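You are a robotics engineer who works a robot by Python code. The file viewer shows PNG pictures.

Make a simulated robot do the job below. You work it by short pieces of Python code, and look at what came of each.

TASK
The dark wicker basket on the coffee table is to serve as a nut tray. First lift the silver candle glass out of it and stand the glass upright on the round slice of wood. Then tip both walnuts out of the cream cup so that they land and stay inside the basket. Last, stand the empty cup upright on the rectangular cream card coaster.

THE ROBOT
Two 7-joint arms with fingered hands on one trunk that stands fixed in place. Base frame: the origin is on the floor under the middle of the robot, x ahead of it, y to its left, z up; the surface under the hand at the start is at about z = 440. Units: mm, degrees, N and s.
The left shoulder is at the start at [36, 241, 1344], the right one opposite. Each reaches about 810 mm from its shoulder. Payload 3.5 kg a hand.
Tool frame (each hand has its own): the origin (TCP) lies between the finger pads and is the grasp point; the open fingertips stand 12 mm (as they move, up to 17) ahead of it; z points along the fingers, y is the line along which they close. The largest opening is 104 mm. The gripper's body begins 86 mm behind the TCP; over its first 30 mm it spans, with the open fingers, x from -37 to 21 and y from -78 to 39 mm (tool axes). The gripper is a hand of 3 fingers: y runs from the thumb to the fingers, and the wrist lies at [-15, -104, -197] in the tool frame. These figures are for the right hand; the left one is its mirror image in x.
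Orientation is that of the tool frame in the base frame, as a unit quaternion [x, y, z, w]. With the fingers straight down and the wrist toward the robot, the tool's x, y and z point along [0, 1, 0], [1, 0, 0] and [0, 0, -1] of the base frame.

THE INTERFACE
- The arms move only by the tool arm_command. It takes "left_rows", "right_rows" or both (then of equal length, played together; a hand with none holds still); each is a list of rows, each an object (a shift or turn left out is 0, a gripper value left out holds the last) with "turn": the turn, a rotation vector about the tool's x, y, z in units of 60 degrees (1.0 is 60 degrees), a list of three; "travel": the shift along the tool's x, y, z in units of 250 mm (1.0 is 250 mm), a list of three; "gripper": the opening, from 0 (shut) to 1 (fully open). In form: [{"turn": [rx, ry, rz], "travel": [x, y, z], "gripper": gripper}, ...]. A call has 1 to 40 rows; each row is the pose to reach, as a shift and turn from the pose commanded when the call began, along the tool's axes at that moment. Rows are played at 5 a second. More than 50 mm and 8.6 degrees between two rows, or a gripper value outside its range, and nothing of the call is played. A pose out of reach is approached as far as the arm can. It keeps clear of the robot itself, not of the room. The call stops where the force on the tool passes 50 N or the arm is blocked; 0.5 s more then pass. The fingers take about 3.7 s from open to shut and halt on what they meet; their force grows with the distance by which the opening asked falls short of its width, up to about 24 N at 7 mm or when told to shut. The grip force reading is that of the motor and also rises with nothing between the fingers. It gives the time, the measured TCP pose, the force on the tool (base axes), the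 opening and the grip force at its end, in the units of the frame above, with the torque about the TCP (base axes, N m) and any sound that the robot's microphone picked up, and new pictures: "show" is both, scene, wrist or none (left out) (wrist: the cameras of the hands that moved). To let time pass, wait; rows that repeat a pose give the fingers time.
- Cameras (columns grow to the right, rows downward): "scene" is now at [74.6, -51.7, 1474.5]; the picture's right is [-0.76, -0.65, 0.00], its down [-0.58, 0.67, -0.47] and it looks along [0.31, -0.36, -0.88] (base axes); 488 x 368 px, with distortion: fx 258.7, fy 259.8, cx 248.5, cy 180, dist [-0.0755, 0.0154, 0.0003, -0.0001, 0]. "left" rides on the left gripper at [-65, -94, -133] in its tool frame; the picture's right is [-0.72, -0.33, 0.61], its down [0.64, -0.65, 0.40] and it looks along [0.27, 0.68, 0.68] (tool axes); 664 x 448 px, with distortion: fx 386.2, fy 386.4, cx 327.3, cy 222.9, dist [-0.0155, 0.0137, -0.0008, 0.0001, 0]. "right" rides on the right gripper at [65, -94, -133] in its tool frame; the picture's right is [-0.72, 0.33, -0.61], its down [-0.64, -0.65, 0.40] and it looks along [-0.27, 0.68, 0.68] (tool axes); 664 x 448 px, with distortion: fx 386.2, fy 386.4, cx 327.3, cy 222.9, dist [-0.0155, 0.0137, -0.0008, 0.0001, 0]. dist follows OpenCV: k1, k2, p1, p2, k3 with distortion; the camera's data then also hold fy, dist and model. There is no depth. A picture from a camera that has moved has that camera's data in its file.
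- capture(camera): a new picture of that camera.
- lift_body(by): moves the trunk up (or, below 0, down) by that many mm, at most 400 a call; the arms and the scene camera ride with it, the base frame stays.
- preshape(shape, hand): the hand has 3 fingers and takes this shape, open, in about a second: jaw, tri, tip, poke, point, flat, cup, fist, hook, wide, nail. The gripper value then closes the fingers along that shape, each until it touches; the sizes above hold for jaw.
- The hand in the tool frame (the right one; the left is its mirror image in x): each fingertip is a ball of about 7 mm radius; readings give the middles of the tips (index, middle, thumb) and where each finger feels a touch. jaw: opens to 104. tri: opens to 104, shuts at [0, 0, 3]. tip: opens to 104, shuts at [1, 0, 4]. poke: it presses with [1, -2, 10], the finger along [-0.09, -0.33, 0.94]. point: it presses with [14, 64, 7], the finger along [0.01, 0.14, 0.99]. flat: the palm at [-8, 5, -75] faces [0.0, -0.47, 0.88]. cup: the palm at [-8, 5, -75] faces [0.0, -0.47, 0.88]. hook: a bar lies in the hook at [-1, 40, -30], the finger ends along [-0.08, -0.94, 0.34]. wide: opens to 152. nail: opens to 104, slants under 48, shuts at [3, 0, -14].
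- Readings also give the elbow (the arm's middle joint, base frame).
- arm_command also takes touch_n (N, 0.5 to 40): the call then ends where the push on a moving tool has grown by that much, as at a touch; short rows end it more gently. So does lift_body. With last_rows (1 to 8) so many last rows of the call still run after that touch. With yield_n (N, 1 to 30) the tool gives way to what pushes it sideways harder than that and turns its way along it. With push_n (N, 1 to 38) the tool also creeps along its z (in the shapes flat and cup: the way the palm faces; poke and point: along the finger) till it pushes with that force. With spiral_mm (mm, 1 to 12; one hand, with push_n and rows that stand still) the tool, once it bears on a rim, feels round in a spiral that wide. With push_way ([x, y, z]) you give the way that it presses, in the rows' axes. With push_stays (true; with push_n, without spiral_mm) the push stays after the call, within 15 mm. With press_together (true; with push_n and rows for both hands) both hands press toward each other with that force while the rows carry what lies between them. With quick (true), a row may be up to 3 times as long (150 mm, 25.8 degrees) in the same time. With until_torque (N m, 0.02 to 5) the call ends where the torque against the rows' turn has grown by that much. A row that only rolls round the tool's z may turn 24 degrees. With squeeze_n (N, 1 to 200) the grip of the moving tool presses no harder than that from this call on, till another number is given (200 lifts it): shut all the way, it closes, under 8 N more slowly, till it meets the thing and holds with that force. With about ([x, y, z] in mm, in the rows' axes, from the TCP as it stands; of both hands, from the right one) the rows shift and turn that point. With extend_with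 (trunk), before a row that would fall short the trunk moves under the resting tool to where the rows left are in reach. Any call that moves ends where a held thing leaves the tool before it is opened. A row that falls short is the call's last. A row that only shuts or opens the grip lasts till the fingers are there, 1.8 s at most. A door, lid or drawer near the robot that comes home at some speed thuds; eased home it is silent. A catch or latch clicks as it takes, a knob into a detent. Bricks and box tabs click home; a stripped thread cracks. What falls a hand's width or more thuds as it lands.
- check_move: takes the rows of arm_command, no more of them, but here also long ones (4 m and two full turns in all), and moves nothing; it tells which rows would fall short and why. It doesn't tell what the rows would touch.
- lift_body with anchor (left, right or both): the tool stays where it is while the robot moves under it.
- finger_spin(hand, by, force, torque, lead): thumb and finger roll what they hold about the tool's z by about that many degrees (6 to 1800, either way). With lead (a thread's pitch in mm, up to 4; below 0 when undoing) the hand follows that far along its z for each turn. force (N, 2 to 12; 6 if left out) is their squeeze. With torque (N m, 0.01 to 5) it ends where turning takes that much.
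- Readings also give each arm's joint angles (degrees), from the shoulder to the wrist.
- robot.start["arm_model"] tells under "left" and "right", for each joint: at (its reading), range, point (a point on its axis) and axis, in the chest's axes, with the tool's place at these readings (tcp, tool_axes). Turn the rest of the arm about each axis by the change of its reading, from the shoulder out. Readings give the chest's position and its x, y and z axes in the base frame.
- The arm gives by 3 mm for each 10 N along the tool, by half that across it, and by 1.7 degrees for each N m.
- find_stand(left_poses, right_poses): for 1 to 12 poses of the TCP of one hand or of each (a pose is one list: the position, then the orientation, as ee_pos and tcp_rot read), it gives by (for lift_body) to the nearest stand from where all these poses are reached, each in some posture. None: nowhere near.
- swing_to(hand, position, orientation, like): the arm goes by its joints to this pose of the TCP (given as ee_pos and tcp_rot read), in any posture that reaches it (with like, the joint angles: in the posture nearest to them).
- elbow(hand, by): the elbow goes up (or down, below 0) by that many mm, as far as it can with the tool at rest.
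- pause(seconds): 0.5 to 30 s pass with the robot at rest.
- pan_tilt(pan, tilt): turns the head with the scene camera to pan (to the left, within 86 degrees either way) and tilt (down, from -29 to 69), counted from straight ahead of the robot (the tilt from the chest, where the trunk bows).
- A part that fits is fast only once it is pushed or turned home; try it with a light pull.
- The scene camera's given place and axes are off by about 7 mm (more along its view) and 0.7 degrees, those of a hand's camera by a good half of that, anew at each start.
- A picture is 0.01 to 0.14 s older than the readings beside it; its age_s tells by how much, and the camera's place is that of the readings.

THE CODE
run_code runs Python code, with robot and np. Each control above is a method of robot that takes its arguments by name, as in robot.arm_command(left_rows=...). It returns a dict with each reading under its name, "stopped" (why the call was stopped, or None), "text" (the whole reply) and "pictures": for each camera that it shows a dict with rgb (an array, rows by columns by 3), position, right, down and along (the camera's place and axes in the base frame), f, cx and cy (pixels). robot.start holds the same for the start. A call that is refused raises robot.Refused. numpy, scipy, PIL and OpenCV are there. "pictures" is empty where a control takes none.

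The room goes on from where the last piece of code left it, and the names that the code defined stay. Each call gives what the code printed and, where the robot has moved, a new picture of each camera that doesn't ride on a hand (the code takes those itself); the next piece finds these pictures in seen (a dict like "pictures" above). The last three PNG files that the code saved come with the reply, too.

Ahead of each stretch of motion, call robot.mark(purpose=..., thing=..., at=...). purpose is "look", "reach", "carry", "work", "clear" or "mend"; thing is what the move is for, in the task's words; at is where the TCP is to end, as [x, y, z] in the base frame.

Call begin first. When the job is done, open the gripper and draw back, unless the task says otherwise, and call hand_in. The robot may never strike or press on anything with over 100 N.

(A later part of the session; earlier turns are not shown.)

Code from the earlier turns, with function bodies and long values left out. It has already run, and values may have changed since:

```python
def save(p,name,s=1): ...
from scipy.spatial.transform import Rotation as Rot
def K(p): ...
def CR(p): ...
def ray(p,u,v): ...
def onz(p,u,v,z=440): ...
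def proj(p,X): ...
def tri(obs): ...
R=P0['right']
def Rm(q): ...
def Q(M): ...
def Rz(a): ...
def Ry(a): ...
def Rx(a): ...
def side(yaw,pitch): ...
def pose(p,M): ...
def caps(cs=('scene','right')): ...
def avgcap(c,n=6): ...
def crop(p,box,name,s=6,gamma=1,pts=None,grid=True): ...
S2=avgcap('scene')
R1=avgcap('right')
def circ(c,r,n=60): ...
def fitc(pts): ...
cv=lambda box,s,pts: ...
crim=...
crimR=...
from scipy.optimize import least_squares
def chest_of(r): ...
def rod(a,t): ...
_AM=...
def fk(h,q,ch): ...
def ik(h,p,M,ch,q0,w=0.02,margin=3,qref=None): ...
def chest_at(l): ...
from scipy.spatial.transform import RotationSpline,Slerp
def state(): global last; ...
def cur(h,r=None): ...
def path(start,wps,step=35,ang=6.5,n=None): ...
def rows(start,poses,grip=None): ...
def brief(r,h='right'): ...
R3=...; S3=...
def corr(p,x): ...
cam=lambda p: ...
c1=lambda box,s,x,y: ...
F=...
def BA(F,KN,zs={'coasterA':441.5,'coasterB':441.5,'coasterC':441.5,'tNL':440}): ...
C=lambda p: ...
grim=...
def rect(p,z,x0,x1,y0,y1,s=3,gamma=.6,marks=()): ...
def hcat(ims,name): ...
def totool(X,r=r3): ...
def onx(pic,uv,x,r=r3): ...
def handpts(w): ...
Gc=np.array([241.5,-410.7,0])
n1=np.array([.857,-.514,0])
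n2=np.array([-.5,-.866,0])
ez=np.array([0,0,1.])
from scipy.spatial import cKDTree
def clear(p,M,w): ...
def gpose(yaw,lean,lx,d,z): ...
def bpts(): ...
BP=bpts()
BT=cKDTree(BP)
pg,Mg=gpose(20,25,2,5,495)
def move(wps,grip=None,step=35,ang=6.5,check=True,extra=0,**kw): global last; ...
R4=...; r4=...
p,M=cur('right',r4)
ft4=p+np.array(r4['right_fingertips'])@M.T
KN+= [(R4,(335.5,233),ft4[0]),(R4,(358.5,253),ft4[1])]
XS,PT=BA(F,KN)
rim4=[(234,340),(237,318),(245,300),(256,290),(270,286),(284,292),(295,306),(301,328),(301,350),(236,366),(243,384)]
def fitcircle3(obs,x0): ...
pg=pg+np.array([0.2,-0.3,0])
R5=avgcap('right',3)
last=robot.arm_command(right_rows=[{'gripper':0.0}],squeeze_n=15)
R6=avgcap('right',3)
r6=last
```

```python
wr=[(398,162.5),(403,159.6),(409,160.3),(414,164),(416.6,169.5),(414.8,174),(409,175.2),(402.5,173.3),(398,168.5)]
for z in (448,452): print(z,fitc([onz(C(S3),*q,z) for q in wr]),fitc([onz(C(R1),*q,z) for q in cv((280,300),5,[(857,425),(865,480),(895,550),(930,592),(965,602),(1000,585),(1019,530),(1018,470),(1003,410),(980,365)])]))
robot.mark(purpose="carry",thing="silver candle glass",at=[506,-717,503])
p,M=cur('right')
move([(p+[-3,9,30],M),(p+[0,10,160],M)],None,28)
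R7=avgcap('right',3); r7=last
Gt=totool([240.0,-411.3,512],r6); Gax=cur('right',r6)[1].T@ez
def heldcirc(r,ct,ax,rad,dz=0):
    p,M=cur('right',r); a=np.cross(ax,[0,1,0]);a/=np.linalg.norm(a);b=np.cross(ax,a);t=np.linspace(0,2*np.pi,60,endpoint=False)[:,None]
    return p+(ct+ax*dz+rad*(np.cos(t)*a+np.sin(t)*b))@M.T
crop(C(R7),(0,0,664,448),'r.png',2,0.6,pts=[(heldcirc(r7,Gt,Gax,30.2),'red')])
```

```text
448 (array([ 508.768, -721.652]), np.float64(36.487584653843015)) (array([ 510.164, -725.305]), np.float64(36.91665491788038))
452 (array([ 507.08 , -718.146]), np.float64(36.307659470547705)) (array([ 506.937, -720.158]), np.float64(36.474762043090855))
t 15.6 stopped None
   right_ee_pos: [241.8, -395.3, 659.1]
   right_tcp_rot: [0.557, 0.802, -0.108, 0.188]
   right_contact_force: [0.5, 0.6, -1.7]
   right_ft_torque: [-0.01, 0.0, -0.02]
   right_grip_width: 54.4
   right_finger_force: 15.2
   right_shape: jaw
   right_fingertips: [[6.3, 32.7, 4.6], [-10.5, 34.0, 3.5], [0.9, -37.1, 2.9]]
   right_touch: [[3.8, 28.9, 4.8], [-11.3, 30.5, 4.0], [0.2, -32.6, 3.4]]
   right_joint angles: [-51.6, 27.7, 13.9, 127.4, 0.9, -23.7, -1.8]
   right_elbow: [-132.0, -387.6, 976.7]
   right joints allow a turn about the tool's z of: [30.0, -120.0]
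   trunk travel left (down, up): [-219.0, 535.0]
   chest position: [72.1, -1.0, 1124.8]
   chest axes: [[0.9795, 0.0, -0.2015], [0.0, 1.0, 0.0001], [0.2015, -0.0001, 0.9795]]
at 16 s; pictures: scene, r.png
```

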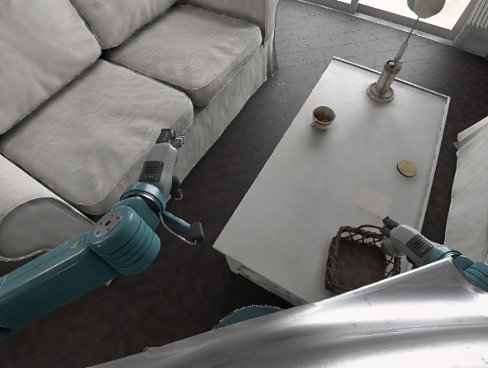

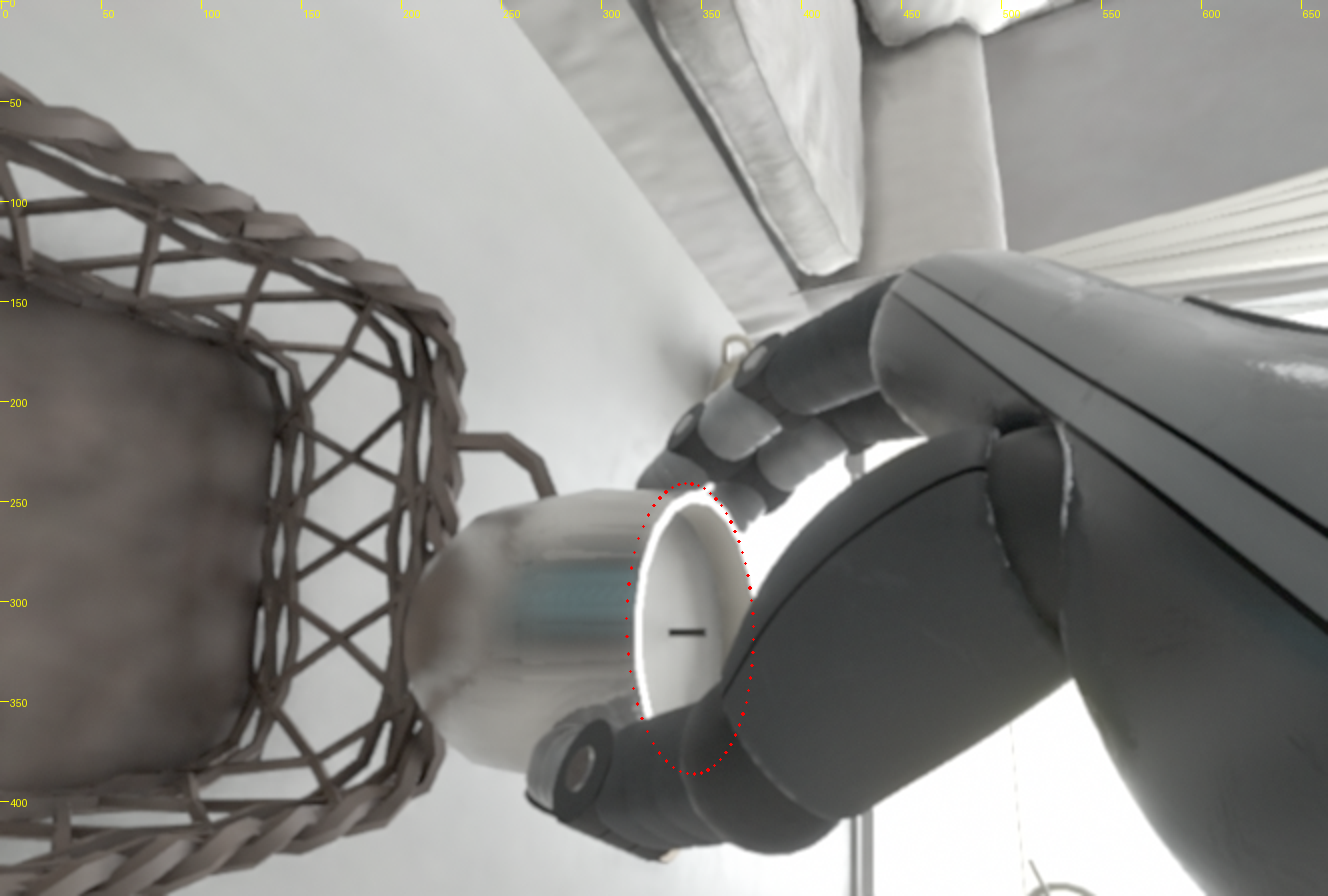

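```python
Gt=totool([240.2,-412.7,512],r6); M6=cur('right',r6)[1]
Mw=Rz(-40)@M6; W=np.array([507.3,-720,452.])
off=Mw@Gt; pw=np.array([W[0]-off[0],W[1]-off[1],504.]); print(pw)
robot.mark(purpose="carry",thing="silver candle glass",at=pw.tolist())
if move([(pw+[0,0,245],Mw)],None,35) and not last['stopped']:
    R8=avgcap('right',3); r8=last
    last=robot.lift_body(by=-219); print(last['text'])
    R9=avgcap('right',3); S9=avgcap('scene'); L9=avgcap('left'); r9=last
    crop(C(R9),(0,0,664,448),'r.png',2,0.7,pts=[(heldcirc(r9,Gt,Gax,30.2),'red'),(circ(W,36.5),'cyan')]); save(S9,'s.png',2)
```

```text
[ 511.221 -715.327  504.   ]
t 19.0 stopped None
   right_ee_pos: [509.1, -715.9, 749.7]
   right_tcp_rot: [0.797, 0.563, -0.167, 0.14]
   right_contact_force: [-0.3, -0.2, -1.5]
   right_ft_torque: [0.0, -0.02, 0.02]
   right_grip_width: 54.5
   right_finger_force: 15.0
   right_shape: jaw
   right_fingertips: [[6.3, 32.7, 4.6], [-10.5, 34.0, 3.5], [0.9, -37.1, 2.9]]
   right_touch: [[3.3, 29.1, 5.1], [-10.8, 29.9, 4.7], [-0.3, -32.3, 3.0]]
   right_joint angles: [32.2, 53.8, -4.5, 57.5, 27.7, -46.8, -2.2]
   right_elbow: [183.4, -480.3, 962.9]
   right joints allow a turn about the tool's z of: [80.0, -40.0]
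   trunk travel left (down, up): [-219.0, 535.0]
   chest position: [72.2, -1.1, 1124.8]
   chest axes: [[0.9795, 0.0, -0.2015], [0.0, 1.0, 0.0002], [0.2015, -0.0002, 0.9795]]
time: 22.3
left_ee_pos: [480.7, 59.6, 600.8]
left_tcp_rot: [0.766, 0.589, 0.156, 0.205]
left_contact_force: [-0.1, 0.1, 0.0]
left_ft_torque: [0.01, 0.01, -0.01]
left_grip_width: 103.6
left_finger_force: 0.1
left_shape: jaw
left_fingertips: [[-6.0, 58.2, 2.9], [11.4, 59.5, 3.6], [-0.2, -58.8, 2.5]]
left_joint angles: [11.5, 16.4, -43.1, 142.7, -32.4, -60.2, 30.8]
left_elbow: [123.0, 305.1, 606.7]
right_ee_pos: [510.0, -715.4, 531.6]
right_tcp_rot: [0.797, 0.562, -0.167, 0.143]
right_contact_force: [-0.7, -0.6, -1.6]
right_ft_torque: [-0.02, -0.03, -0.02]
right_grip_width: 54.4
right_finger_force: 15.0
right_shape: jaw
right_fingertips: [[6.3, 32.7, 4.6], [-10.5, 34.0, 3.5], [1.3, -37.1, 2.7]]
right_touch: [[3.4, 28.8, 4.7], [-11.0, 29.4, 2.3], [1.2, -32.2, 3.1]]
right_joint angles: [11.6, 58.7, 19.5, 80.9, 31.7, -47.7, 5.2]
right_elbow: [173.1, -502.7, 746.8]
trunk travel left (down, up): [0.0, 754.0]
chest position: [170.2, -0.1, 907.8]
chest axes: [[0.8809, 0.0001, -0.4734], [0.0, 1.0, 0.0002], [0.4734, -0.0001, 0.8809]]
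head pan, tilt: [-15.1, 60.0]
at 22 s; pictures: scene, r.png, s.png
```

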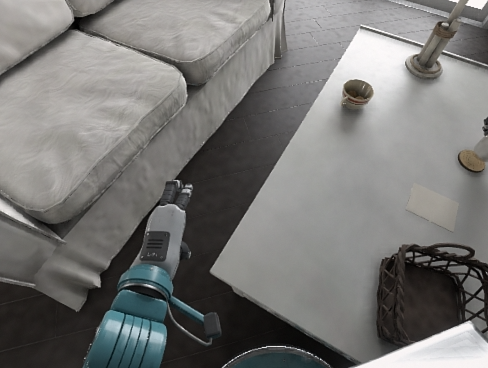

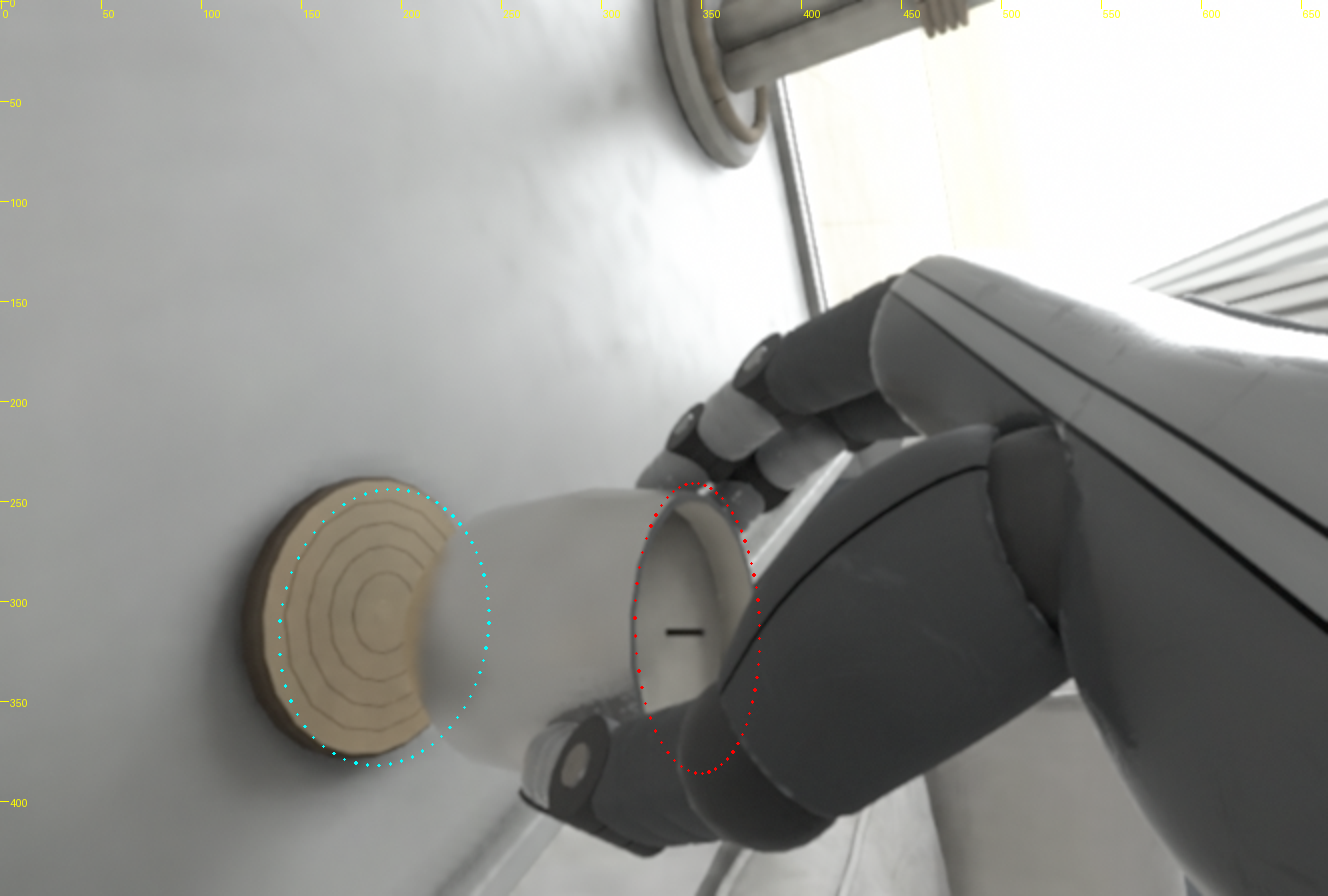

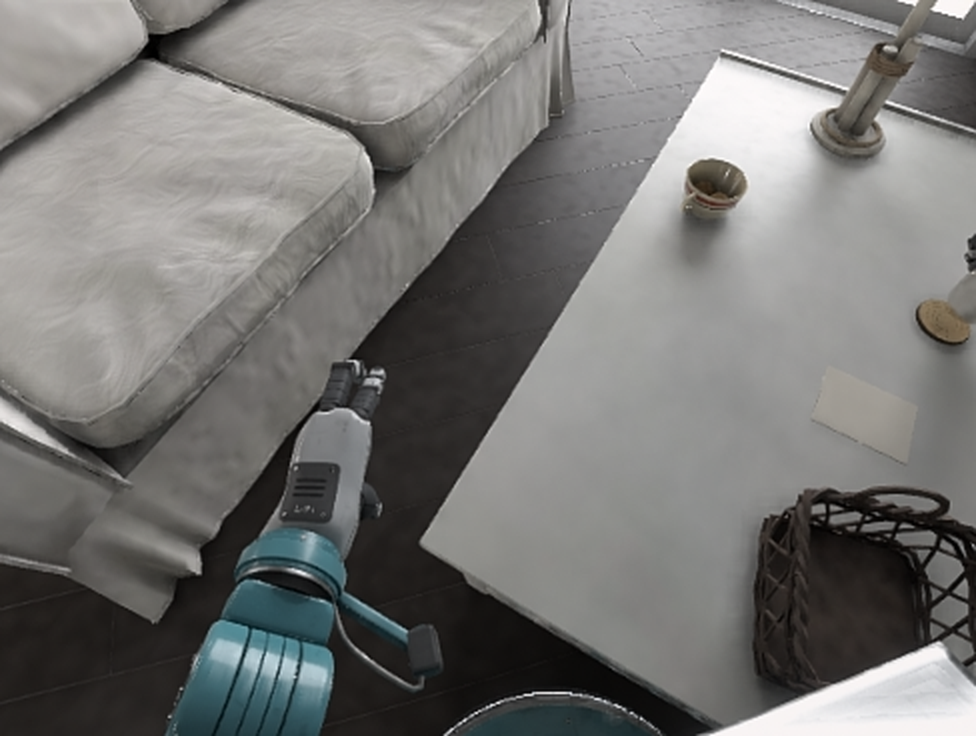

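```python
w9=[(131,310),(134,285),(143,264),(157,247),(175,238.5),(195,238),(212,245),(225,258),(133,335),(143,357),(158,371),(175,376),(195,373),(210,363)]
w1=cv((280,300),5,[(857,425),(865,480),(895,550),(930,592),(965,602),(1000,585),(1019,530),(1018,470),(1003,410),(980,365)])
for z in (444,448,452): print(z,fitc([onz(C(R9),*q,z) for q in w9]),onz(C(S9),472,160,z))
print(fitcircle3([(C(R9),w9),(C(R1),w1),(C(S3),wr)],[507,-720,450,36]))
p,M=cur('right'); print('glass',p+M@Gt,M@Gax)
crop(C(R8),(0,180,300,448),'c1.png',3,0.8,pts=[(circ(W,36.5),'cyan')])
crop(C(S9),(390,110,488,240),'c2.png',7,0.8,pts=[(circ(W,36.5),'cyan'),(heldcirc(r9,Gt,Gax,31,-45),'red'),(np.array([PT[k] for k in('coasterA','coasterB','coasterC')]),'red')])
```

```text
444 (array([ 511.384, -720.142]), np.float64(37.812333150571085)) [ 507.842 -724.654  444.   ]
448 (array([ 510.123, -716.781]), np.float64(36.945704769958716)) [ 506.362 -719.758  448.   ]
452 (array([ 508.863, -713.419]), np.float64(36.079076389358846)) [ 504.882 -714.861  452.   ]
(array([ 507.114, -714.553,  454.541,   36.714]), np.float64(4.629898025751686))
glass [ 506.059 -720.     545.119] [-0.001  0.005  1.   ]
at 22 s; pictures: c1.png, c2.png
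```

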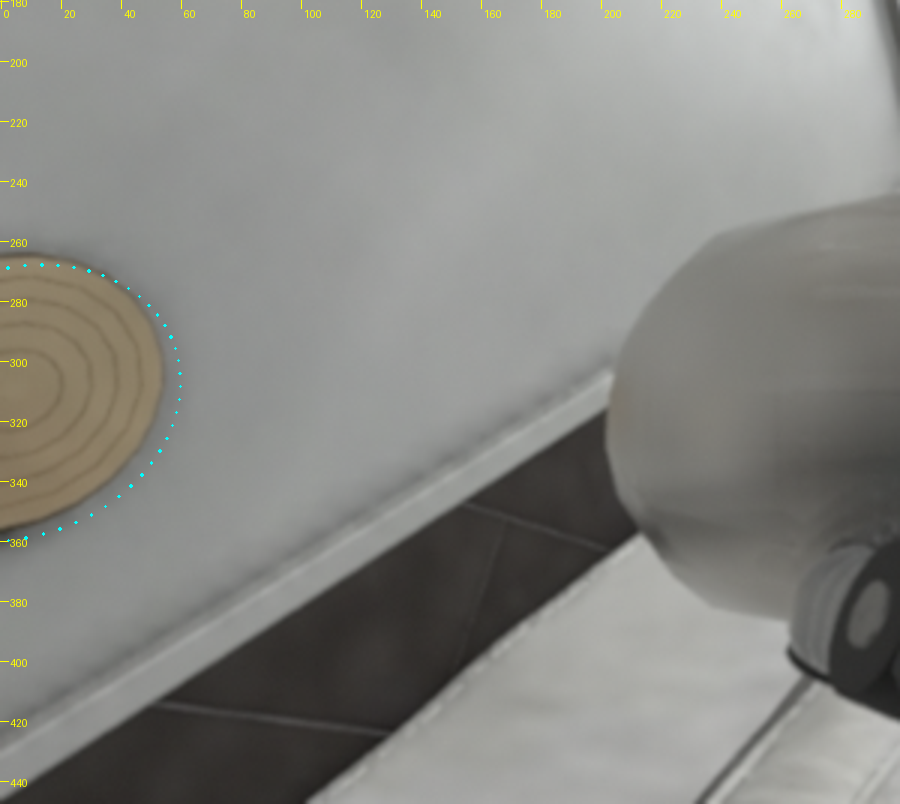

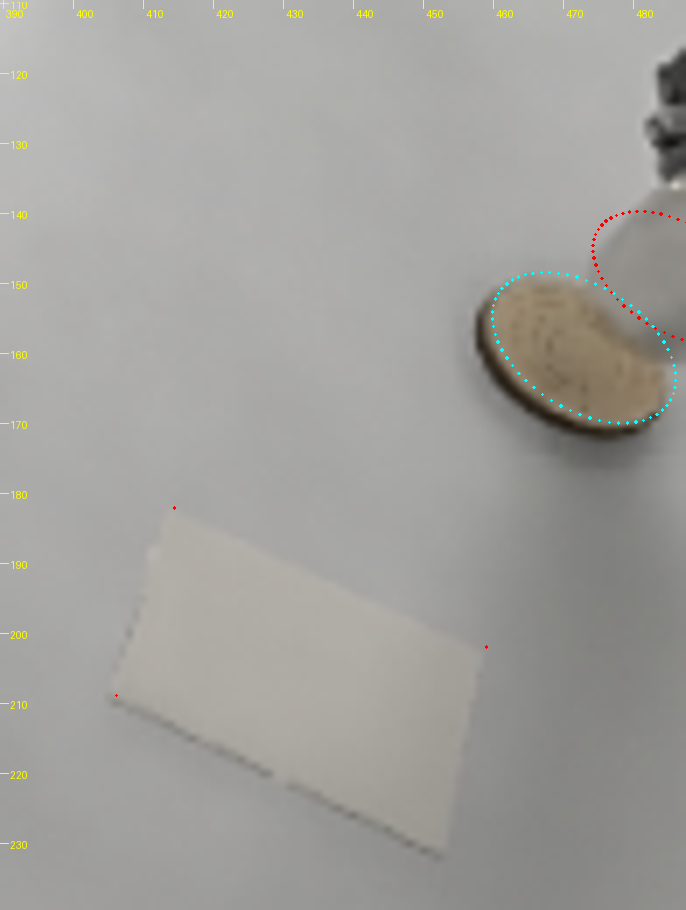

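```python
W=np.array([509,-716,449.]); pw=np.array([W[0]-off[0],W[1]-off[1],502.])
robot.mark(purpose="carry",thing="silver candle glass",at=pw.tolist())
sr=cur('right')
ps=[(np.array([pw[0],pw[1],z]),Mw) for z in (524,517,511,508,505,502.5,500,497.5,495,492.5,490)]
last=robot.arm_command(right_rows=rows(sr,ps),touch_n=2.0); brief(last)
R10=avgcap('right',3); r10=last
crop(C(R10),(0,0,664,448),'r.png',2,0.7,pts=[(heldcirc(r10,Gt,Gax,30.2),'red'),(circ(W,36.5),'cyan')])
```

```text
t 24.8 stopped stopped in row 9 (right hand): the force on the tool changed by as much as was asked; the commanded pose now lies on the row's line, as far along as the tool got
   right_ee_pos: [512.9, -711.9, 499.9]
   right_tcp_rot: [0.798, 0.563, -0.164, 0.14]
   right_contact_force: [0.8, -0.4, -1.2]
   right_ft_torque: [0.0, -0.01, 0.04]
   right_grip_width: 54.3
   right_finger_force: 15.1
   right_shape: jaw
   right_fingertips: [[6.3, 32.7, 4.6], [-9.4, 35.7, 4.4], [-0.7, -36.7, 2.3]]
   right_touch: [[4.2, 29.1, 3.1], [-9.6, 29.5, 4.2], [-0.4, -31.9, 2.7]]
   right_joint angles: [16.0, 56.1, 14.7, 76.4, 29.4, -44.2, 5.1]
   right_elbow: [179.5, -495.1, 733.4]
   right joints allow a turn about the tool's z of: [120.0, -70.0]
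   trunk travel left (down, up): [0.0, 754.0]
   chest position: [170.1, 0.0, 907.7]
   chest axes: [[0.8809, 0.0, -0.4733], [0.0, 1.0, 0.0], [0.4733, 0.0, 0.8809]]
   stopped in row 9 (right hand): the force on the tool changed by as much as was asked; the commanded pose now lies on the row's line, as far along as the tool got
at 25 s; pictures: scene, r.png
```

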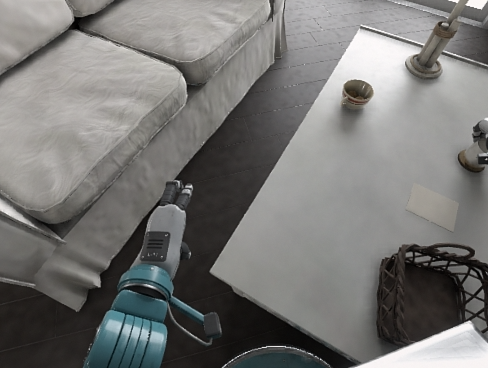

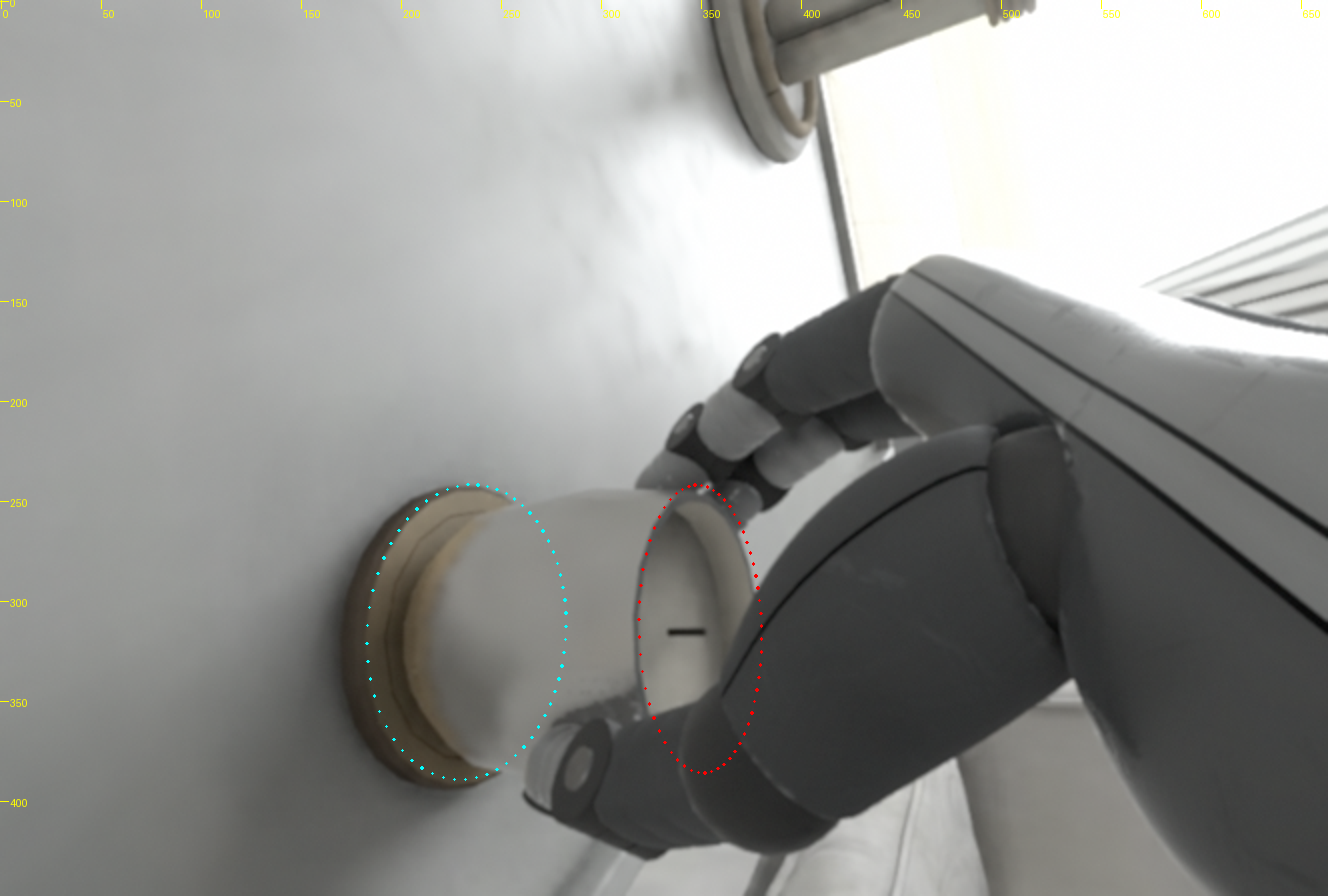

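```python
S10=avgcap('scene')
print(fitcircle3([(C(S2),crim),(C(R1),crimR)],[795,-482,508,44]))
x,_=fitcircle3([(C(S2),crim),(C(R1),crimR)],[795,-482,508,44])
crop(C(S10),(330,70,385,120),'c1.png',16,0.8,pts=[(circ(x[:3],x[3]),'red')])
save(R8,'r.png',1.5); save(L9,'l.png',1.5)
```

```text
(array([ 798.947, -486.913,  504.198,   44.726]), np.float64(2.2629904617690073))
at 25 s; pictures: c1.png, r.png, l.png
```

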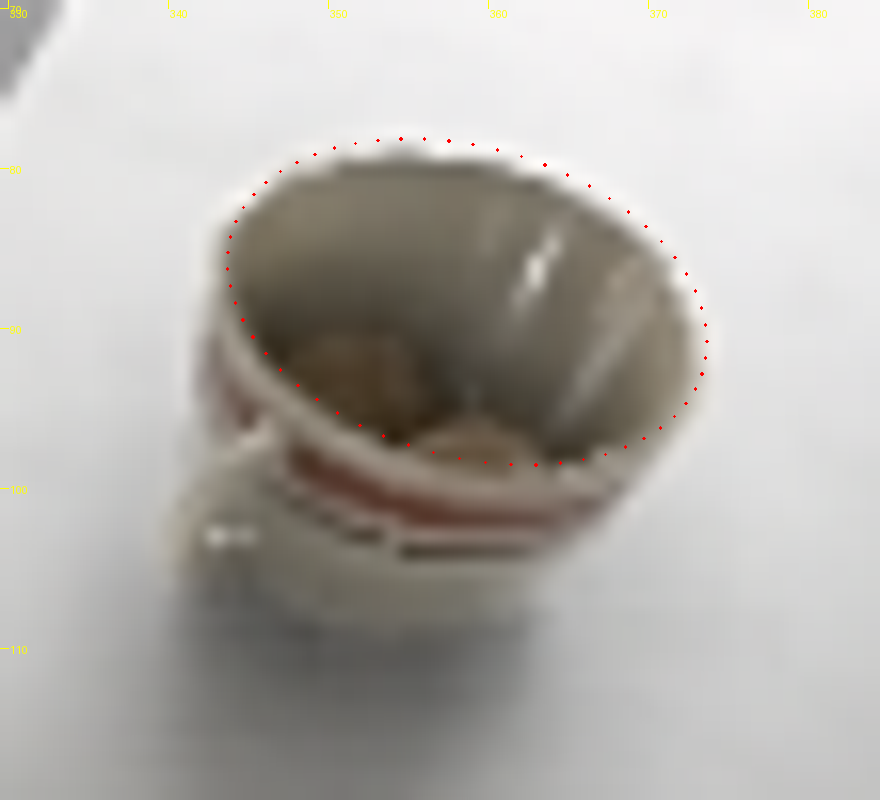

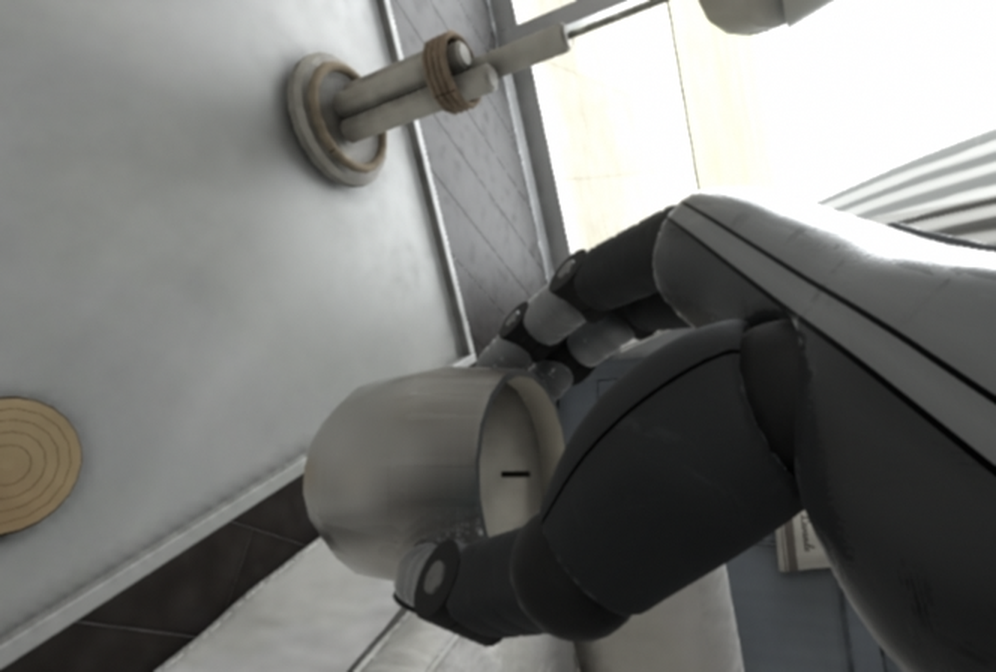

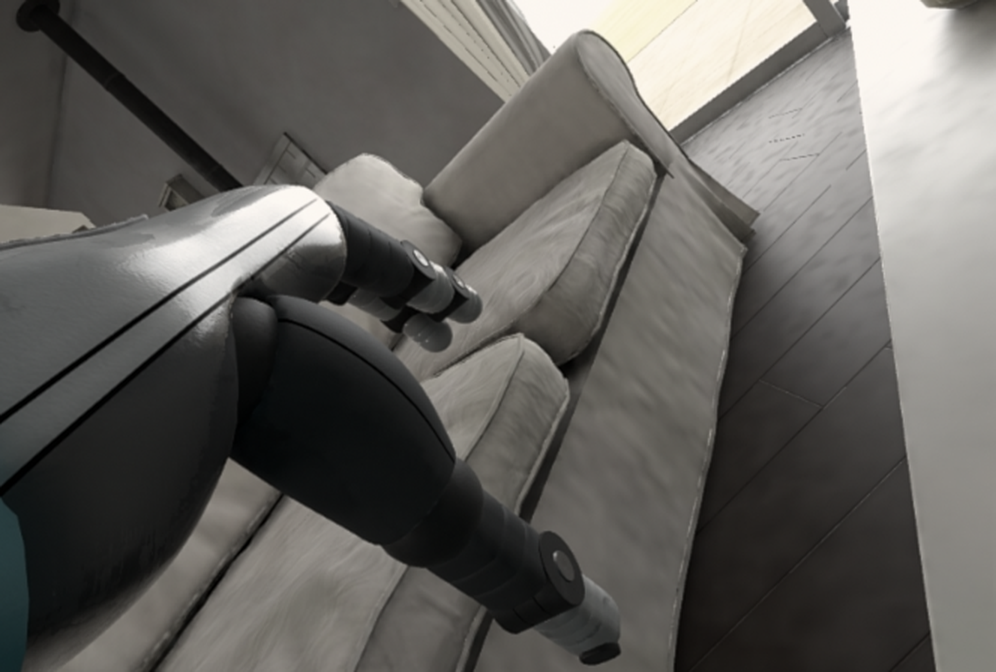

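```python
import time
print('handle',tri([(C(R1),379,126),(C(R3),421,136.5),(C(S10),342.5,103),(C(R),301.5,190.5)]))
CH=chest_of(last); CH2=chest_of(r8)
def chest_at(l):
    L_=[0,-220,-439]; x=np.polyval(np.polyfit(L_,[15.9,72.2,170.1],2),l); a=np.polyval(np.polyfit(L_,[2.49,11.62,28.25],2),l)
    return np.array([x,0,1344.2+l*0.994]),Ry(a)
Cc=np.array([796,-485,504.]); BC=Gc-39*n1-38.5*n2
def cuppts(hd=135):
    P=[circ([0,0,z],r,20) for z,r in[(0,45),(-20,42),(-40,37),(-55,28),(-63,22)]]
    u=np.array([np.cos(np.radians(hd)),np.sin(np.radians(hd)),0]); P.append(np.array([u*r+ez*z for r,z in[(50,-6),(60,-5),(68,-13),(66,-25),(55,-35)]]))
    return np.vstack(P)
CP=cuppts(); HP,HR,HN=handpts(82)
def tiltM(phi,th): return Rz(phi)@Ry(th)@Rz(-phi)
def pourpose(pgc,Mgc,psi,phi,th,lip):
    Rc=tiltM(phi,th)@Rz(psi); cen=lip-tiltM(phi,th)@Rz(phi)@np.array([44.,0,0])
    return cen+Rc@(pgc-Cc),Rc@Mgc,cen,Rc
def pclear(p,M,cen,Rc):
    X=p+HP@M.T; return min((BT.query(X)[0]-HR).min(),(X[:,2]-HR-442).min(),BT.query(cen+CP@Rc.T)[0].min())
qs=np.array(last['right_joint angles'])
for yaw in(-25,-15,-5,5):
    for pit in(30,40,50,60):
        Mgc=side(yaw,pit); pgc=Cc+[0,0,-17]-Mgc@[0,0,4.]
        q,e=ik('right',pgc,Mgc,CH,[60,30,0,40,0,-30,80]); 
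        sr=cur('right'); c=robot.check_move(right_rows=rows(sr,path(sr,[(sr[0]+[0,20,90],sr[1]),(pgc-Mgc[:,2]*110,Mgc),(pgc,Mgc)])))['text'].split('\n')[0]
        print(yaw,pit,q.round(),round(e,1),c[:200])
```

```text
handle (array([ 773.656, -424.033,  482.167]), [np.float64(1.8036650111208457), np.float64(3.9688467445091624), np.float64(2.9643180097728092), np.float64(2.990333186927963)])
-25 30 [ 75.   4.  19.  22. -88. -49. 169.] 7.9 right hand would fall short: row 27 (row 27: joint 7 at its end (1 is at the shoulder); short by 8.0 mm and 0.0 degrees; no clear posture reaches the last pose from here; with extend_with the robot lo
-25 40 [ 83.  10. -22.  12. -42. -55. 163.] 4.7 right hand would fall short: row 26 (row 26: the arm is stretched; short by 6.0 mm and 0.0 degrees; no clear posture reaches the last pose from here; with extend_with the robot looks for a place from 
-25 50 [ 86.  11. -16.  11. -37. -57. 148.] 10.0 right hand would fall short: row 25 (row 25: the arm is stretched; short by 14.0 mm and 0.0 degrees; no clear posture reaches the last pose from here; with extend_with the robot looks for a place from
-25 60 [ 88.  12. -22.  11. -23. -61. 137.] 20.7 right hand would fall short: row 24, 25 (row 24: the arm is stretched; short by 23.0 mm and 0.0 degrees; no clear posture reaches the last pose from here; with extend_with the robot looks for a place 
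-15 30 [ 67.  15. -17.  35. -51. -49. 165.] 0.0 every row is in reach
-15 40 [ 69.  14. -12.  36. -42. -53. 147.] 0.0 every row is in reach
-15 50 [ 76.  14. -13.  29. -34. -57. 135.] 0.0 every row is in reach
-15 60 [ 88.  14. -25.  11. -20. -56. 130.] 6.3 right hand would fall short: row 23 (row 23: the arm is stretched; short by 10.0 mm and 0.0 degrees; no clear posture reaches the last pose from here; with extend_with the robot looks for a place from
-5 30 [ 59.  16.  -5.  45. -52. -38. 151.] 0.0 every row is in reach
-5 40 [ 62.  15.  -2.  47. -40. -44. 131.] 0.0 every row is in reach
-5 50 [ 68.  16.  -5.  43. -31. -52. 120.] 0.0 every row is in reach
-5 60 [ 78.  16. -10.  30. -25. -56. 114.] 0.0 every row is in reach
5 30 [ 59.   5.  30.  49. -46. -16. 108.] 0.1 every row is in reach
5 40 [ 59.  15.   7.  51. -31. -34. 111.] 0.0 every row is in reach
5 50 [ 64.  18.  -0.  49. -23. -45. 105.] 0.0 every row is in reach
5 60 [ 72.  18.  -6.  40. -19. -52.  99.] 0.0 every row is in reach
at 25 s; pictures: scene
```

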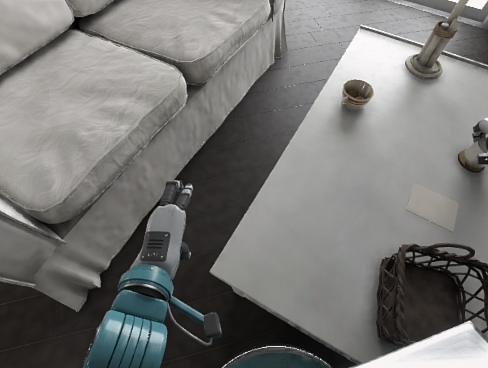

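```python
CP=cuppts(115)
RN=_AM['right']['rng']
def ikfast(p,M,ch,q,it=12):
    q=q.copy()
    for i in range(it):
        a,B,pts,axs=fk('right',q,ch)
        e=np.r_[p-a,200*Rot.from_matrix(M@B.T).as_rotvec()]
        if np.linalg.norm(e)<0.5 and i>1: break
        J=np.r_[np.cross(axs,a-pts).T,200*axs.T]*np.pi/180
        g=np.maximum(0,RN[:,0]+25-q)-np.maximum(0,q-RN[:,1]+25)
        Jp=J.T@np.linalg.inv(J@J.T+0.02*np.eye(6))
        dq=Jp@e+(np.eye(7)-Jp@J)@(0.3*g); dq*=min(1,20/np.abs(dq).max())
        q=np.clip(q+dq,RN[:,0]+2,RN[:,1]-2)
    return q,np.linalg.norm(e),pts
def torso(pts,ch):
    X=np.array([pts[3],(pts[3]+pts[5])/2,pts[5]]); Xc=(X-ch[0])@ch[1]; return np.hypot(Xc[:,0],Xc[:,1]).min()
t0=time.time(); cands=[]
for gy,gp,q0 in [(-12,40,[69,14,-12,36,-42,-53,147]),(-12,50,[76,14,-13,29,-34,-57,135]),(50,40,[60,30,0,40,0,0,50]),(50,55,[60,30,0,40,0,-10,50]),(120,135,[60,30,0,40,20,-30,-40])]:
    Mgc=side(gy,gp); pgc=Cc+[0,0,-17]-Mgc@[0,0,4.]
    qg,e=ik('right',pgc,Mgc,CH,np.array(q0,float)); print(gy,gp,qg.round(),e)
    for psi in range(-135,136,15):
        for phi in range(-180,180,15):
            if abs((phi-psi-115+180)%360-180)<40: continue
            u=Rz(phi)[:,0]
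            for lz in (515,530,545,560):
                lip=BC-10*u+[0,0,lz]
                if all(pclear(*pourpose(pgc,Mgc,psi,phi,th,lip))>10 for th in(120,100,80)):
                    cands.append((gy,gp,psi,phi,lz,qg)); break
print(len(cands),time.time()-t0)
```

```text
-12 40 [ 67.  16. -12.  40. -40. -51. 143.] 0.003056846145154316
-12 50 [ 73.  16. -12.  34. -32. -56. 131.] 0.004052703263507651
50 40 [ 77.  30.  -3.  12.  94. -32. -24.] 11.488813013484815
50 55 [ 81.  26.  21.  14.  40. -33.  -8.] 0.3189508180742505
120 135 [ 64.  26. -11.  49.  20. -29. -51.] 0.0030996412919893123
289 7.1164939403533936
at 25 s; pictures: none, as the robot has not moved
```

```python
def evalc(gy,gp,psi,phi,lz,qg,ch=None,thm=125):
    ch=ch or CH
    Mgc=side(gy,gp); pgc=Cc+[0,0,-17]-Mgc@[0,0,4.]; u=Rz(phi)[:,0]; lip=BC-10*u+[0,0,lz]
    p0,M0,_,_=pourpose(pgc,Mgc,psi,phi,0,BC-20*u+[0,0,630])
    seq=[(pgc+(p0-pgc)*t+[0,0,60*np.sin(np.pi*t)],Rz(psi*t)@Mgc) for t in(.2,.4,.6,.8,1)]
    for th in(25,50,75,100,thm): seq.append(pourpose(pgc,Mgc,psi,phi,th,lip+[0,0,(630-lz)*max(0,1-th/80)])[:2])
    q=qg.copy(); mm=1e9; tt=1e9; tr=0; Qs=[]
    for p,M in seq:
        q2,e,pts=ikfast(p,M,ch,q); tr+=np.linalg.norm(q2-q); q=q2; Qs.append(q)
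        if e>3: return None
        mm=min(mm,(q-RN[:,0]).min(),(RN[:,1]-q).min()); tt=min(tt,torso(pts,ch))
    return mm,tt,tr,Qs
t0=time.time(); out=[]
for c in cands:
    e=evalc(*c)
    if e: out.append((c[:5],e))
print(len(out),time.time()-t0)
from collections import Counter; print(Counter([c[:2] for c in cands]))
for c,e in sorted(out,key=lambda o:-min(o[1][0],(o[1][1]-200)/5))[:40]: print(c,np.round(e[:3]),e[3][4].round(),e[3][-1].round())
```

```text
3 1.7786142826080322
Counter({(-12, 40): 71, (120, 135): 62, (-12, 50): 61, (50, 40): 51, (50, 55): 44})
(120, 135, 75, 15, 545) [  3. 361. 524.] [ -52.    6.   67.  124.  121.  -97. -169.] [-63. 125.  24.  99. 147. -87. -72.]
(120, 135, 90, 15, 560) [  2. 376. 494.] [ -46.   12.   68.  123.  117. -108. -170.] [-64. 123.  21.  94. 156. -94. -86.]
(120, 135, 90, 30, 545) [  2. 388. 509.] [ -45.   15.   68.  120.  118. -108. -170.] [-64. 133.  26. 103. 140. -86. -68.]
at 25 s; pictures: none, as the robot has not moved
```

```python
def evalc(gy,gp,psi,phi,lz,qg,l=-439,thm=125,th0=25):
    Mgc=side(gy,gp); pgc=Cc+[0,0,-17]-Mgc@[0,0,4.]; u=Rz(phi)[:,0]; lip=BC-10*u+[0,0,lz]
    p0,M0,_,_=pourpose(pgc,Mgc,psi,phi,th0,BC-20*u+[0,0,620]); sl_=Slerp([0,1],Rot.from_matrix([Mgc,M0]))
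    seq=[(pgc+(p0-pgc)*t+[0,0,60*np.sin(np.pi*t)],sl_(t).as_matrix(),-439+(l+439)*t) for t in(.2,.4,.6,.8,1)]
    for th in(50,75,100,thm): seq.append(pourpose(pgc,Mgc,psi,phi,th,lip+[0,0,(640-lz)*max(0,1-th/80)])[:2]+(l,))
    q=qg.copy(); mm=1e9; tt=1e9; tr=0; Qs=[]
    for p,M,ll in seq:
        ch=chest_at(ll); q2,e,pts=ikfast(p,M,ch,q); tr+=np.linalg.norm(q2-q); q=q2; Qs.append(q)
        if e>3: return None
        mm=min(mm,(q-RN[:,0]).min(),(RN[:,1]-q).min()); tt=min(tt,torso(pts,ch))
    return mm,tt,tr,Qs
for l in(-439,-340,-240,-160):
    out=[]
    for c in cands:
        e=evalc(*c,l=l)
        if e: out.append((c[:5],e))
    print(l,len(out))
    for c,e in sorted(out,key=lambda o:-min(o[1][0],(o[1][1]-200)/3))[:14]: print(c,np.round(e[:3]),e[3][4].round(),e[3][-1].round())
print([c[2:5] for c in cands if c[:2]==(-12,40)])
```

```text
-439 3
(120, 135, 75, 15, 545) [  3. 388. 451.] [ -51.   13.   73.  137.  112. -101. -137.] [-63. 125.  23.  99. 147. -87. -72.]
(120, 135, 90, 15, 560) [  2. 421. 426.] [ -50.   23.   69.  132.  114. -107. -142.] [-64. 123.  21.  94. 156. -94. -86.]
(120, 135, 90, 30, 545) [  2. 421. 444.] [ -50.   22.   72.  134.  111. -106. -144.] [-64. 133.  26. 103. 140. -86. -68.]
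-340 8
(50, 40, 45, 105, 545) [  8. 213. 393.] [-45.  26.  50. 115. 105. -59. -44.] [-47. -10.   3. 113.  31.  42. -98.]
(120, 135, 90, 45, 545) [  2. 445. 500.] [ -53.   34.   50.  125.   95.  -86. -147.] [  65.   41. -101.   84.   97. -113.  -51.]
(120, 135, 105, 45, 545) [  2. 479. 488.] [ -50.   44.   46.  120.   98.  -94. -152.] [  66.   41. -104.   75.  108. -113.  -65.]
(120, 135, 60, 15, 545) [  2. 417. 485.] [ -60.   19.   49.  134.   94.  -69. -130.] [  53.   49.  -78.   73.  105. -113.  -51.]
(120, 135, 75, 30, 545) [  2. 435. 493.] [ -56.   26.   50.  129.   95.  -79. -139.] [  60.   45.  -91.   78.  102. -112.  -52.]
(120, 135, 105, 60, 545) [  2. 414. 510.] [ -50.   43.   48.  122.   94.  -92. -154.] [  69.   36. -112.   90.   93. -112.  -50.]
(-12, 40, -15, 30, 560) [  3. 190. 315.] [-46.  11. -16. 136. -74. -94. 150.] [ -10.   -9.   -9.   82. -124. -107.   69.]
(-12, 40, -30, 15, 560) [  2. 169. 310.] [ -39.   -3.  -14.  135.  -77. -100.  145.] [  -2.  -14.   -1.   78. -123. -112.   64.]
-240 126
(50, 40, 90, 105, 545) [ 17. 247. 364.] [-17.  58.   5.  88.  97. -71. -54.] [ -9.  20. -42.  95. -60. -98.  13.]
(50, 40, 45, 75, 545) [ 18. 235. 422.] [-46.  39.  29. 102.  97. -46. -36.] [ -8.   4. -22.  89. -70. -97.  21.]
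(-12, 40, 105, 105, 545) [ 13. 234. 396.] [-53.  58.  14.  97. -20.  25.  91.] [ -33.    4.   -8.   85. -134.  -57.   77.]
(-12, 50, -15, -90, 560) [ 10. 229. 415.] [-39.   2.  -8. 133. -34. -75. 147.] [ -8.  38.   4.  45. 117. -98.  77.]
(50, 55, 105, 105, 560) [ 17. 228. 350.] [-12.  37.  19. 100.  64. -93. -63.] [ -8.   8. -31.  82. -74. -98.  -5.]
(-12, 40, 0, -75, 560) [  9. 233. 454.] [-49.   7.  -8. 129. -43. -54. 155.] [ -7.  49. -15.  53. 128. -89.  80.]
(50, 55, 90, 90, 560) [  8. 252. 347.] [-17.  32.  28. 102.  63. -91. -55.] [  -0.    5.  -29.   77.  -65. -107.   -4.]
(120, 135, -30, -90, 560) [  7. 226. 499.] [-44.  -6.   2. 133. -22. -38.  -0.] [  5.  47. -56.  33.  11.  91. 103.]
(-12, 40, 60, 60, 560) [  7. 221. 381.] [-59.  23.  19. 115. -40.  -4. 113.] [ -10.    5.  -27.   83.  -85. -100.   48.]
(-12, 50, 0, -75, 560) [  7. 253. 440.] [-46.   9.  -6. 134. -29. -64. 139.] [   7.   42.  -14.   32.  113. -105.   68.]
(-12, 40, 120, 105, 545) [  9. 220. 409.] [-54.  77.   5.  95.  -8.  27.  84.] [-24.  22. -35.  93. -91. -77.  44.]
(-12, 40, -15, -75, 545) [ 10. 219. 389.] [-41.   2. -12. 130. -44. -74. 156.] [   1.   39.    3.   48.   94. -105.   93.]
(-12, 50, 60, 60, 560) [  6. 219. 378.] [-60.  27.  15. 121. -32. -21. 101.] [  -6.    0.  -24.   70.  -93. -102.   48.]
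(-12, 40, 45, 45, 560) [  6. 243. 386.] [-60.  17.  14. 119. -53. -19. 128.] [  -2.    2.  -24.   78.  -78. -109.   47.]
-160 64
(50, 40, 15, 45, 545) [ 17. 253. 431.] [-49.  49.  -2.  96.  56.   2.  32.] [ 22.  -4.  -8.  30. -55. -97.  48.]
(-12, 50, 105, 75, 545) [ 17. 250. 409.] [-34.  68. -22.  93.  13.   4.  65.] [ 13.   1. -45.  35. -53. -98.  48.]
(50, 40, 105, 105, 545) [ 17. 273. 312.] [ 12.  47. -21.  58.  84. -80. -68.] [ 11.  12. -55.  56. -35. -98.  22.]
(50, 40, 75, 90, 560) [ 16. 266. 356.] [-11.  48.  -3.  69.  96. -63. -57.] [  4.  11. -42.  65. -46. -99.  27.]
(50, 40, 105, 90, 560) [ 15. 299. 300.] [ 14.  46. -24.  55.  83. -84. -65.] [  29.    5.  -63.   28.   -1. -100.   22.]
(50, 40, 90, 105, 545) [ 29. 242. 344.] [  1.  48. -11.  64.  91. -72. -65.] [ -4.  10. -39.  66. -62. -86.  24.]
(-12, 40, 90, 75, 545) [ 19. 241. 371.] [-42.  50.  -2.  87. -20.  14.  95.] [  2.   8. -44.  55. -63. -96.  57.]
(-12, 50, 75, 60, 560) [ 14. 240. 385.] [-48.  40.   3. 101. -20. -12.  90.] [  15.   -3.  -36.   28.  -61. -101.   60.]
(-12, 50, 120, 90, 545) [ 19. 239. 435.] [ -3.  76. -56.  87.   8.  13.  68.] [  5.   8. -53.  47. -59. -96.  46.]
(-12, 40, 45, 45, 560) [ 13. 236. 384.] [-48.  19.   6. 101. -67. -19. 142.] [  12.   -4.  -26.   34.  -68. -102.   71.]
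(50, 40, 30, 60, 560) [ 19. 235. 437.] [-41.  37.  14.  89. 100. -29. -35.] [  7.  -3. -15.  54. -63. -96.  37.]
(120, 135, 60, 60, 560) [ 12. 252. 405.] [-39.  68. -23. 101.  48.   1. -84.] [ 24.  -6. -35.  14. -32. -93. -68.]
(50, 55, 90, 90, 560) [ 18. 235. 355.] [-10.  29.  19.  82.  58. -83. -64.] [ 14.  -5. -23.  31. -66. -93.  18.]
(-12, 50, 90, 60, 560) [ 11. 266. 401.] [-46.  56.  -5.  98.   5.  -5.  72.] [  20.    1.  -45.   32.  -38. -104.   49.]
[(-135, -165, 560), (-135, -150, 545), (-135, -135, 560), (-135, -120, 560), (-120, -150, 545), (-120, -135, 560), (-120, -120, 560), (-120, -105, 560), (-105, -150, 560), (-105, -135, 545), (-105, -120, 560), (-105, -105, 545), (-105, -90, 560), (-90, -135, 560), (-90, -120, 560), (-90, -105, 545), (-90, -90, 545), (-90, -75, 560), (-75, -120, 560), (-75, -105, 545), (-75, -90, 545), (-75, -75, 545), (-60, -105, 560), (-60, -90, 545), (-60, -75, 545), (-45, -90, 560), (-45, -75, 530), (-30, -75, 545), (-30, 15, 560), (-15, -90, 560), (-15, -75, 545), (-15, 15, 545), (-15, 30, 560), (0, -75, 560), (0, 15, 545), (0, 30, 545), (0, 45, 560), (15, 15, 545), (15, 30, 545), (15, 45, 545), (30, 15, 545), (30, 30, 545), (30, 45, 545), (30, 60, 560), (45, 15, 560), (45, 30, 545), (45, 45, 560), (45, 60, 560), (60, 30, 545), (60, 45, 560), (60, 60, 560), (60, 75, 545), (75, 30, 560), (75, 45, 560), (75, 60, 560), (75, 75, 545), (75, 90, 560), (90, 45, 560), (90, 60, 560), (90, 75, 545), (90, 90, 545), (90, 105, 560), (105, 60, 560), (105, 75, 545), (105, 90, 545), (105, 105, 545), (120, 75, 560), (120, 90, 545), (120, 105, 545), (135, 90, 560), (135, 105, 530)]
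at 25 s; pictures: none, as the robot has not moved
```

```python
Mgc=side(-14,45); pgc=Cc+[0,0,-18]-Mgc@[0,0,4.]+3*Rz(-14)[:,0]; prec=pgc-85*Mgc[:,2]
sr=cur('right')
wps=[(sr[0]+[6,14,62],sr[1]),([630,-590,592],Slerp([0,1],Rot.from_matrix([sr[1],Mgc]))(0.55).as_matrix()),(prec,Mgc)]
pr=path(sr,wps,38,7); c=robot.check_move(right_rows=rows(sr,pr+[(pgc,Mgc)],1.0))['text']; print(len(pr),c)
GP=np.vstack([circ([509,-716,z],31) for z in(514,500,480)]); HPo,HRo,_=handpts(80)
print([round(float((cKDTree(GP).query(p+HPo@M.T)[0]-HRo).min())) for p,M in pr])
if 'fall short' not in c:
    robot.mark(purpose="clear",thing="silver candle glass",at=(sr[0]+[6,14,62]).tolist())
    last=robot.arm_command(right_rows=[{'gripper':0.8}]); brief(last)
    if last['right_grip_width']>75:
        robot.mark(purpose="reach",thing="cream cup",at=pgc.tolist())
        move(wps,1.0,38,7)
        R11=avgcap('right'); S11=avgcap('scene'); r11=last
        crop(C(R11),(0,0,664,448),'r.png',2,0.7,pts=[(circ(Cc,44.5),'red')]); save(S11,'s.png',2)
```

```text
19 every row is in reach
right fingertips at the last pose, as now bent (base frame): [[795.0, -518.0, 489.0], [783.0, -517.0, 477.0], [807.0, -449.0, 485.0]]
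[8, 22, 40, 47, 56, 67, 83, 101, 114, 127, 139, 152, 164, 175, 185, 197, 212, 224, 231]
t 26.2 stopped None
   right_ee_pos: [511.3, -712.0, 500.2]
   right_tcp_rot: [0.798, 0.563, -0.164, 0.14]
   right_contact_force: [0.3, 0.5, -0.6]
   right_mean force: [0.16, -0.07, 0.27]
   right_ft_torque: [-0.02, 0.0, 0.02]
   right_grip_width: 83.1
   right_finger_force: 0.1
   right_shape: jaw
   right_fingertips: [[5.9, 47.0, 3.4], [-11.0, 48.0, 4.1], [0.1, -50.3, 3.6]]
   right_joint angles: [15.6, 56.0, 15.0, 76.7, 29.4, -44.3, 5.2]
   right_elbow: [179.1, -496.2, 736.1]
   right joints allow a turn about the tool's z of: [120.0, -70.0]
   trunk travel left (down, up): [0.0, 754.0]
   chest position: [170.1, 0.0, 907.7]
   chest axes: [[0.8809, 0.0, -0.4733], [0.0, 1.0, 0.0], [0.4733, 0.0, 0.8809]]
t 30.4 stopped None
   right_ee_pos: [740.2, -468.8, 548.2]
   right_tcp_rot: [0.918, -0.112, 0.378, 0.049]
   right_contact_force: [-0.3, 0.4, -0.4]
   right_ft_torque: [-0.01, 0.0, 0.01]
   right_grip_width: 98.5
   right_finger_force: 0.1
   right_shape: jaw
   right_fingertips: [[6.5, 58.8, 1.8], [-10.9, 58.6, 3.4], [-0.1, -60.0, 1.6]]
   right_joint angles: [54.4, 11.9, 1.6, 75.6, -36.5, -71.1, 117.9]
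   right_elbow: [345.2, -302.1, 645.6]
   right joints allow a turn about the tool's z of: [180.0, -360.0]
   trunk travel left (down, up): [0.0, 754.0]
   chest position: [169.9, 0.0, 908.0]
   chest axes: [[0.8811, 0.0, -0.4728], [0.0, 1.0, 0.0], [0.4728, 0.0, 0.8811]]
at 30 s; pictures: scene, r.png, s.png
```

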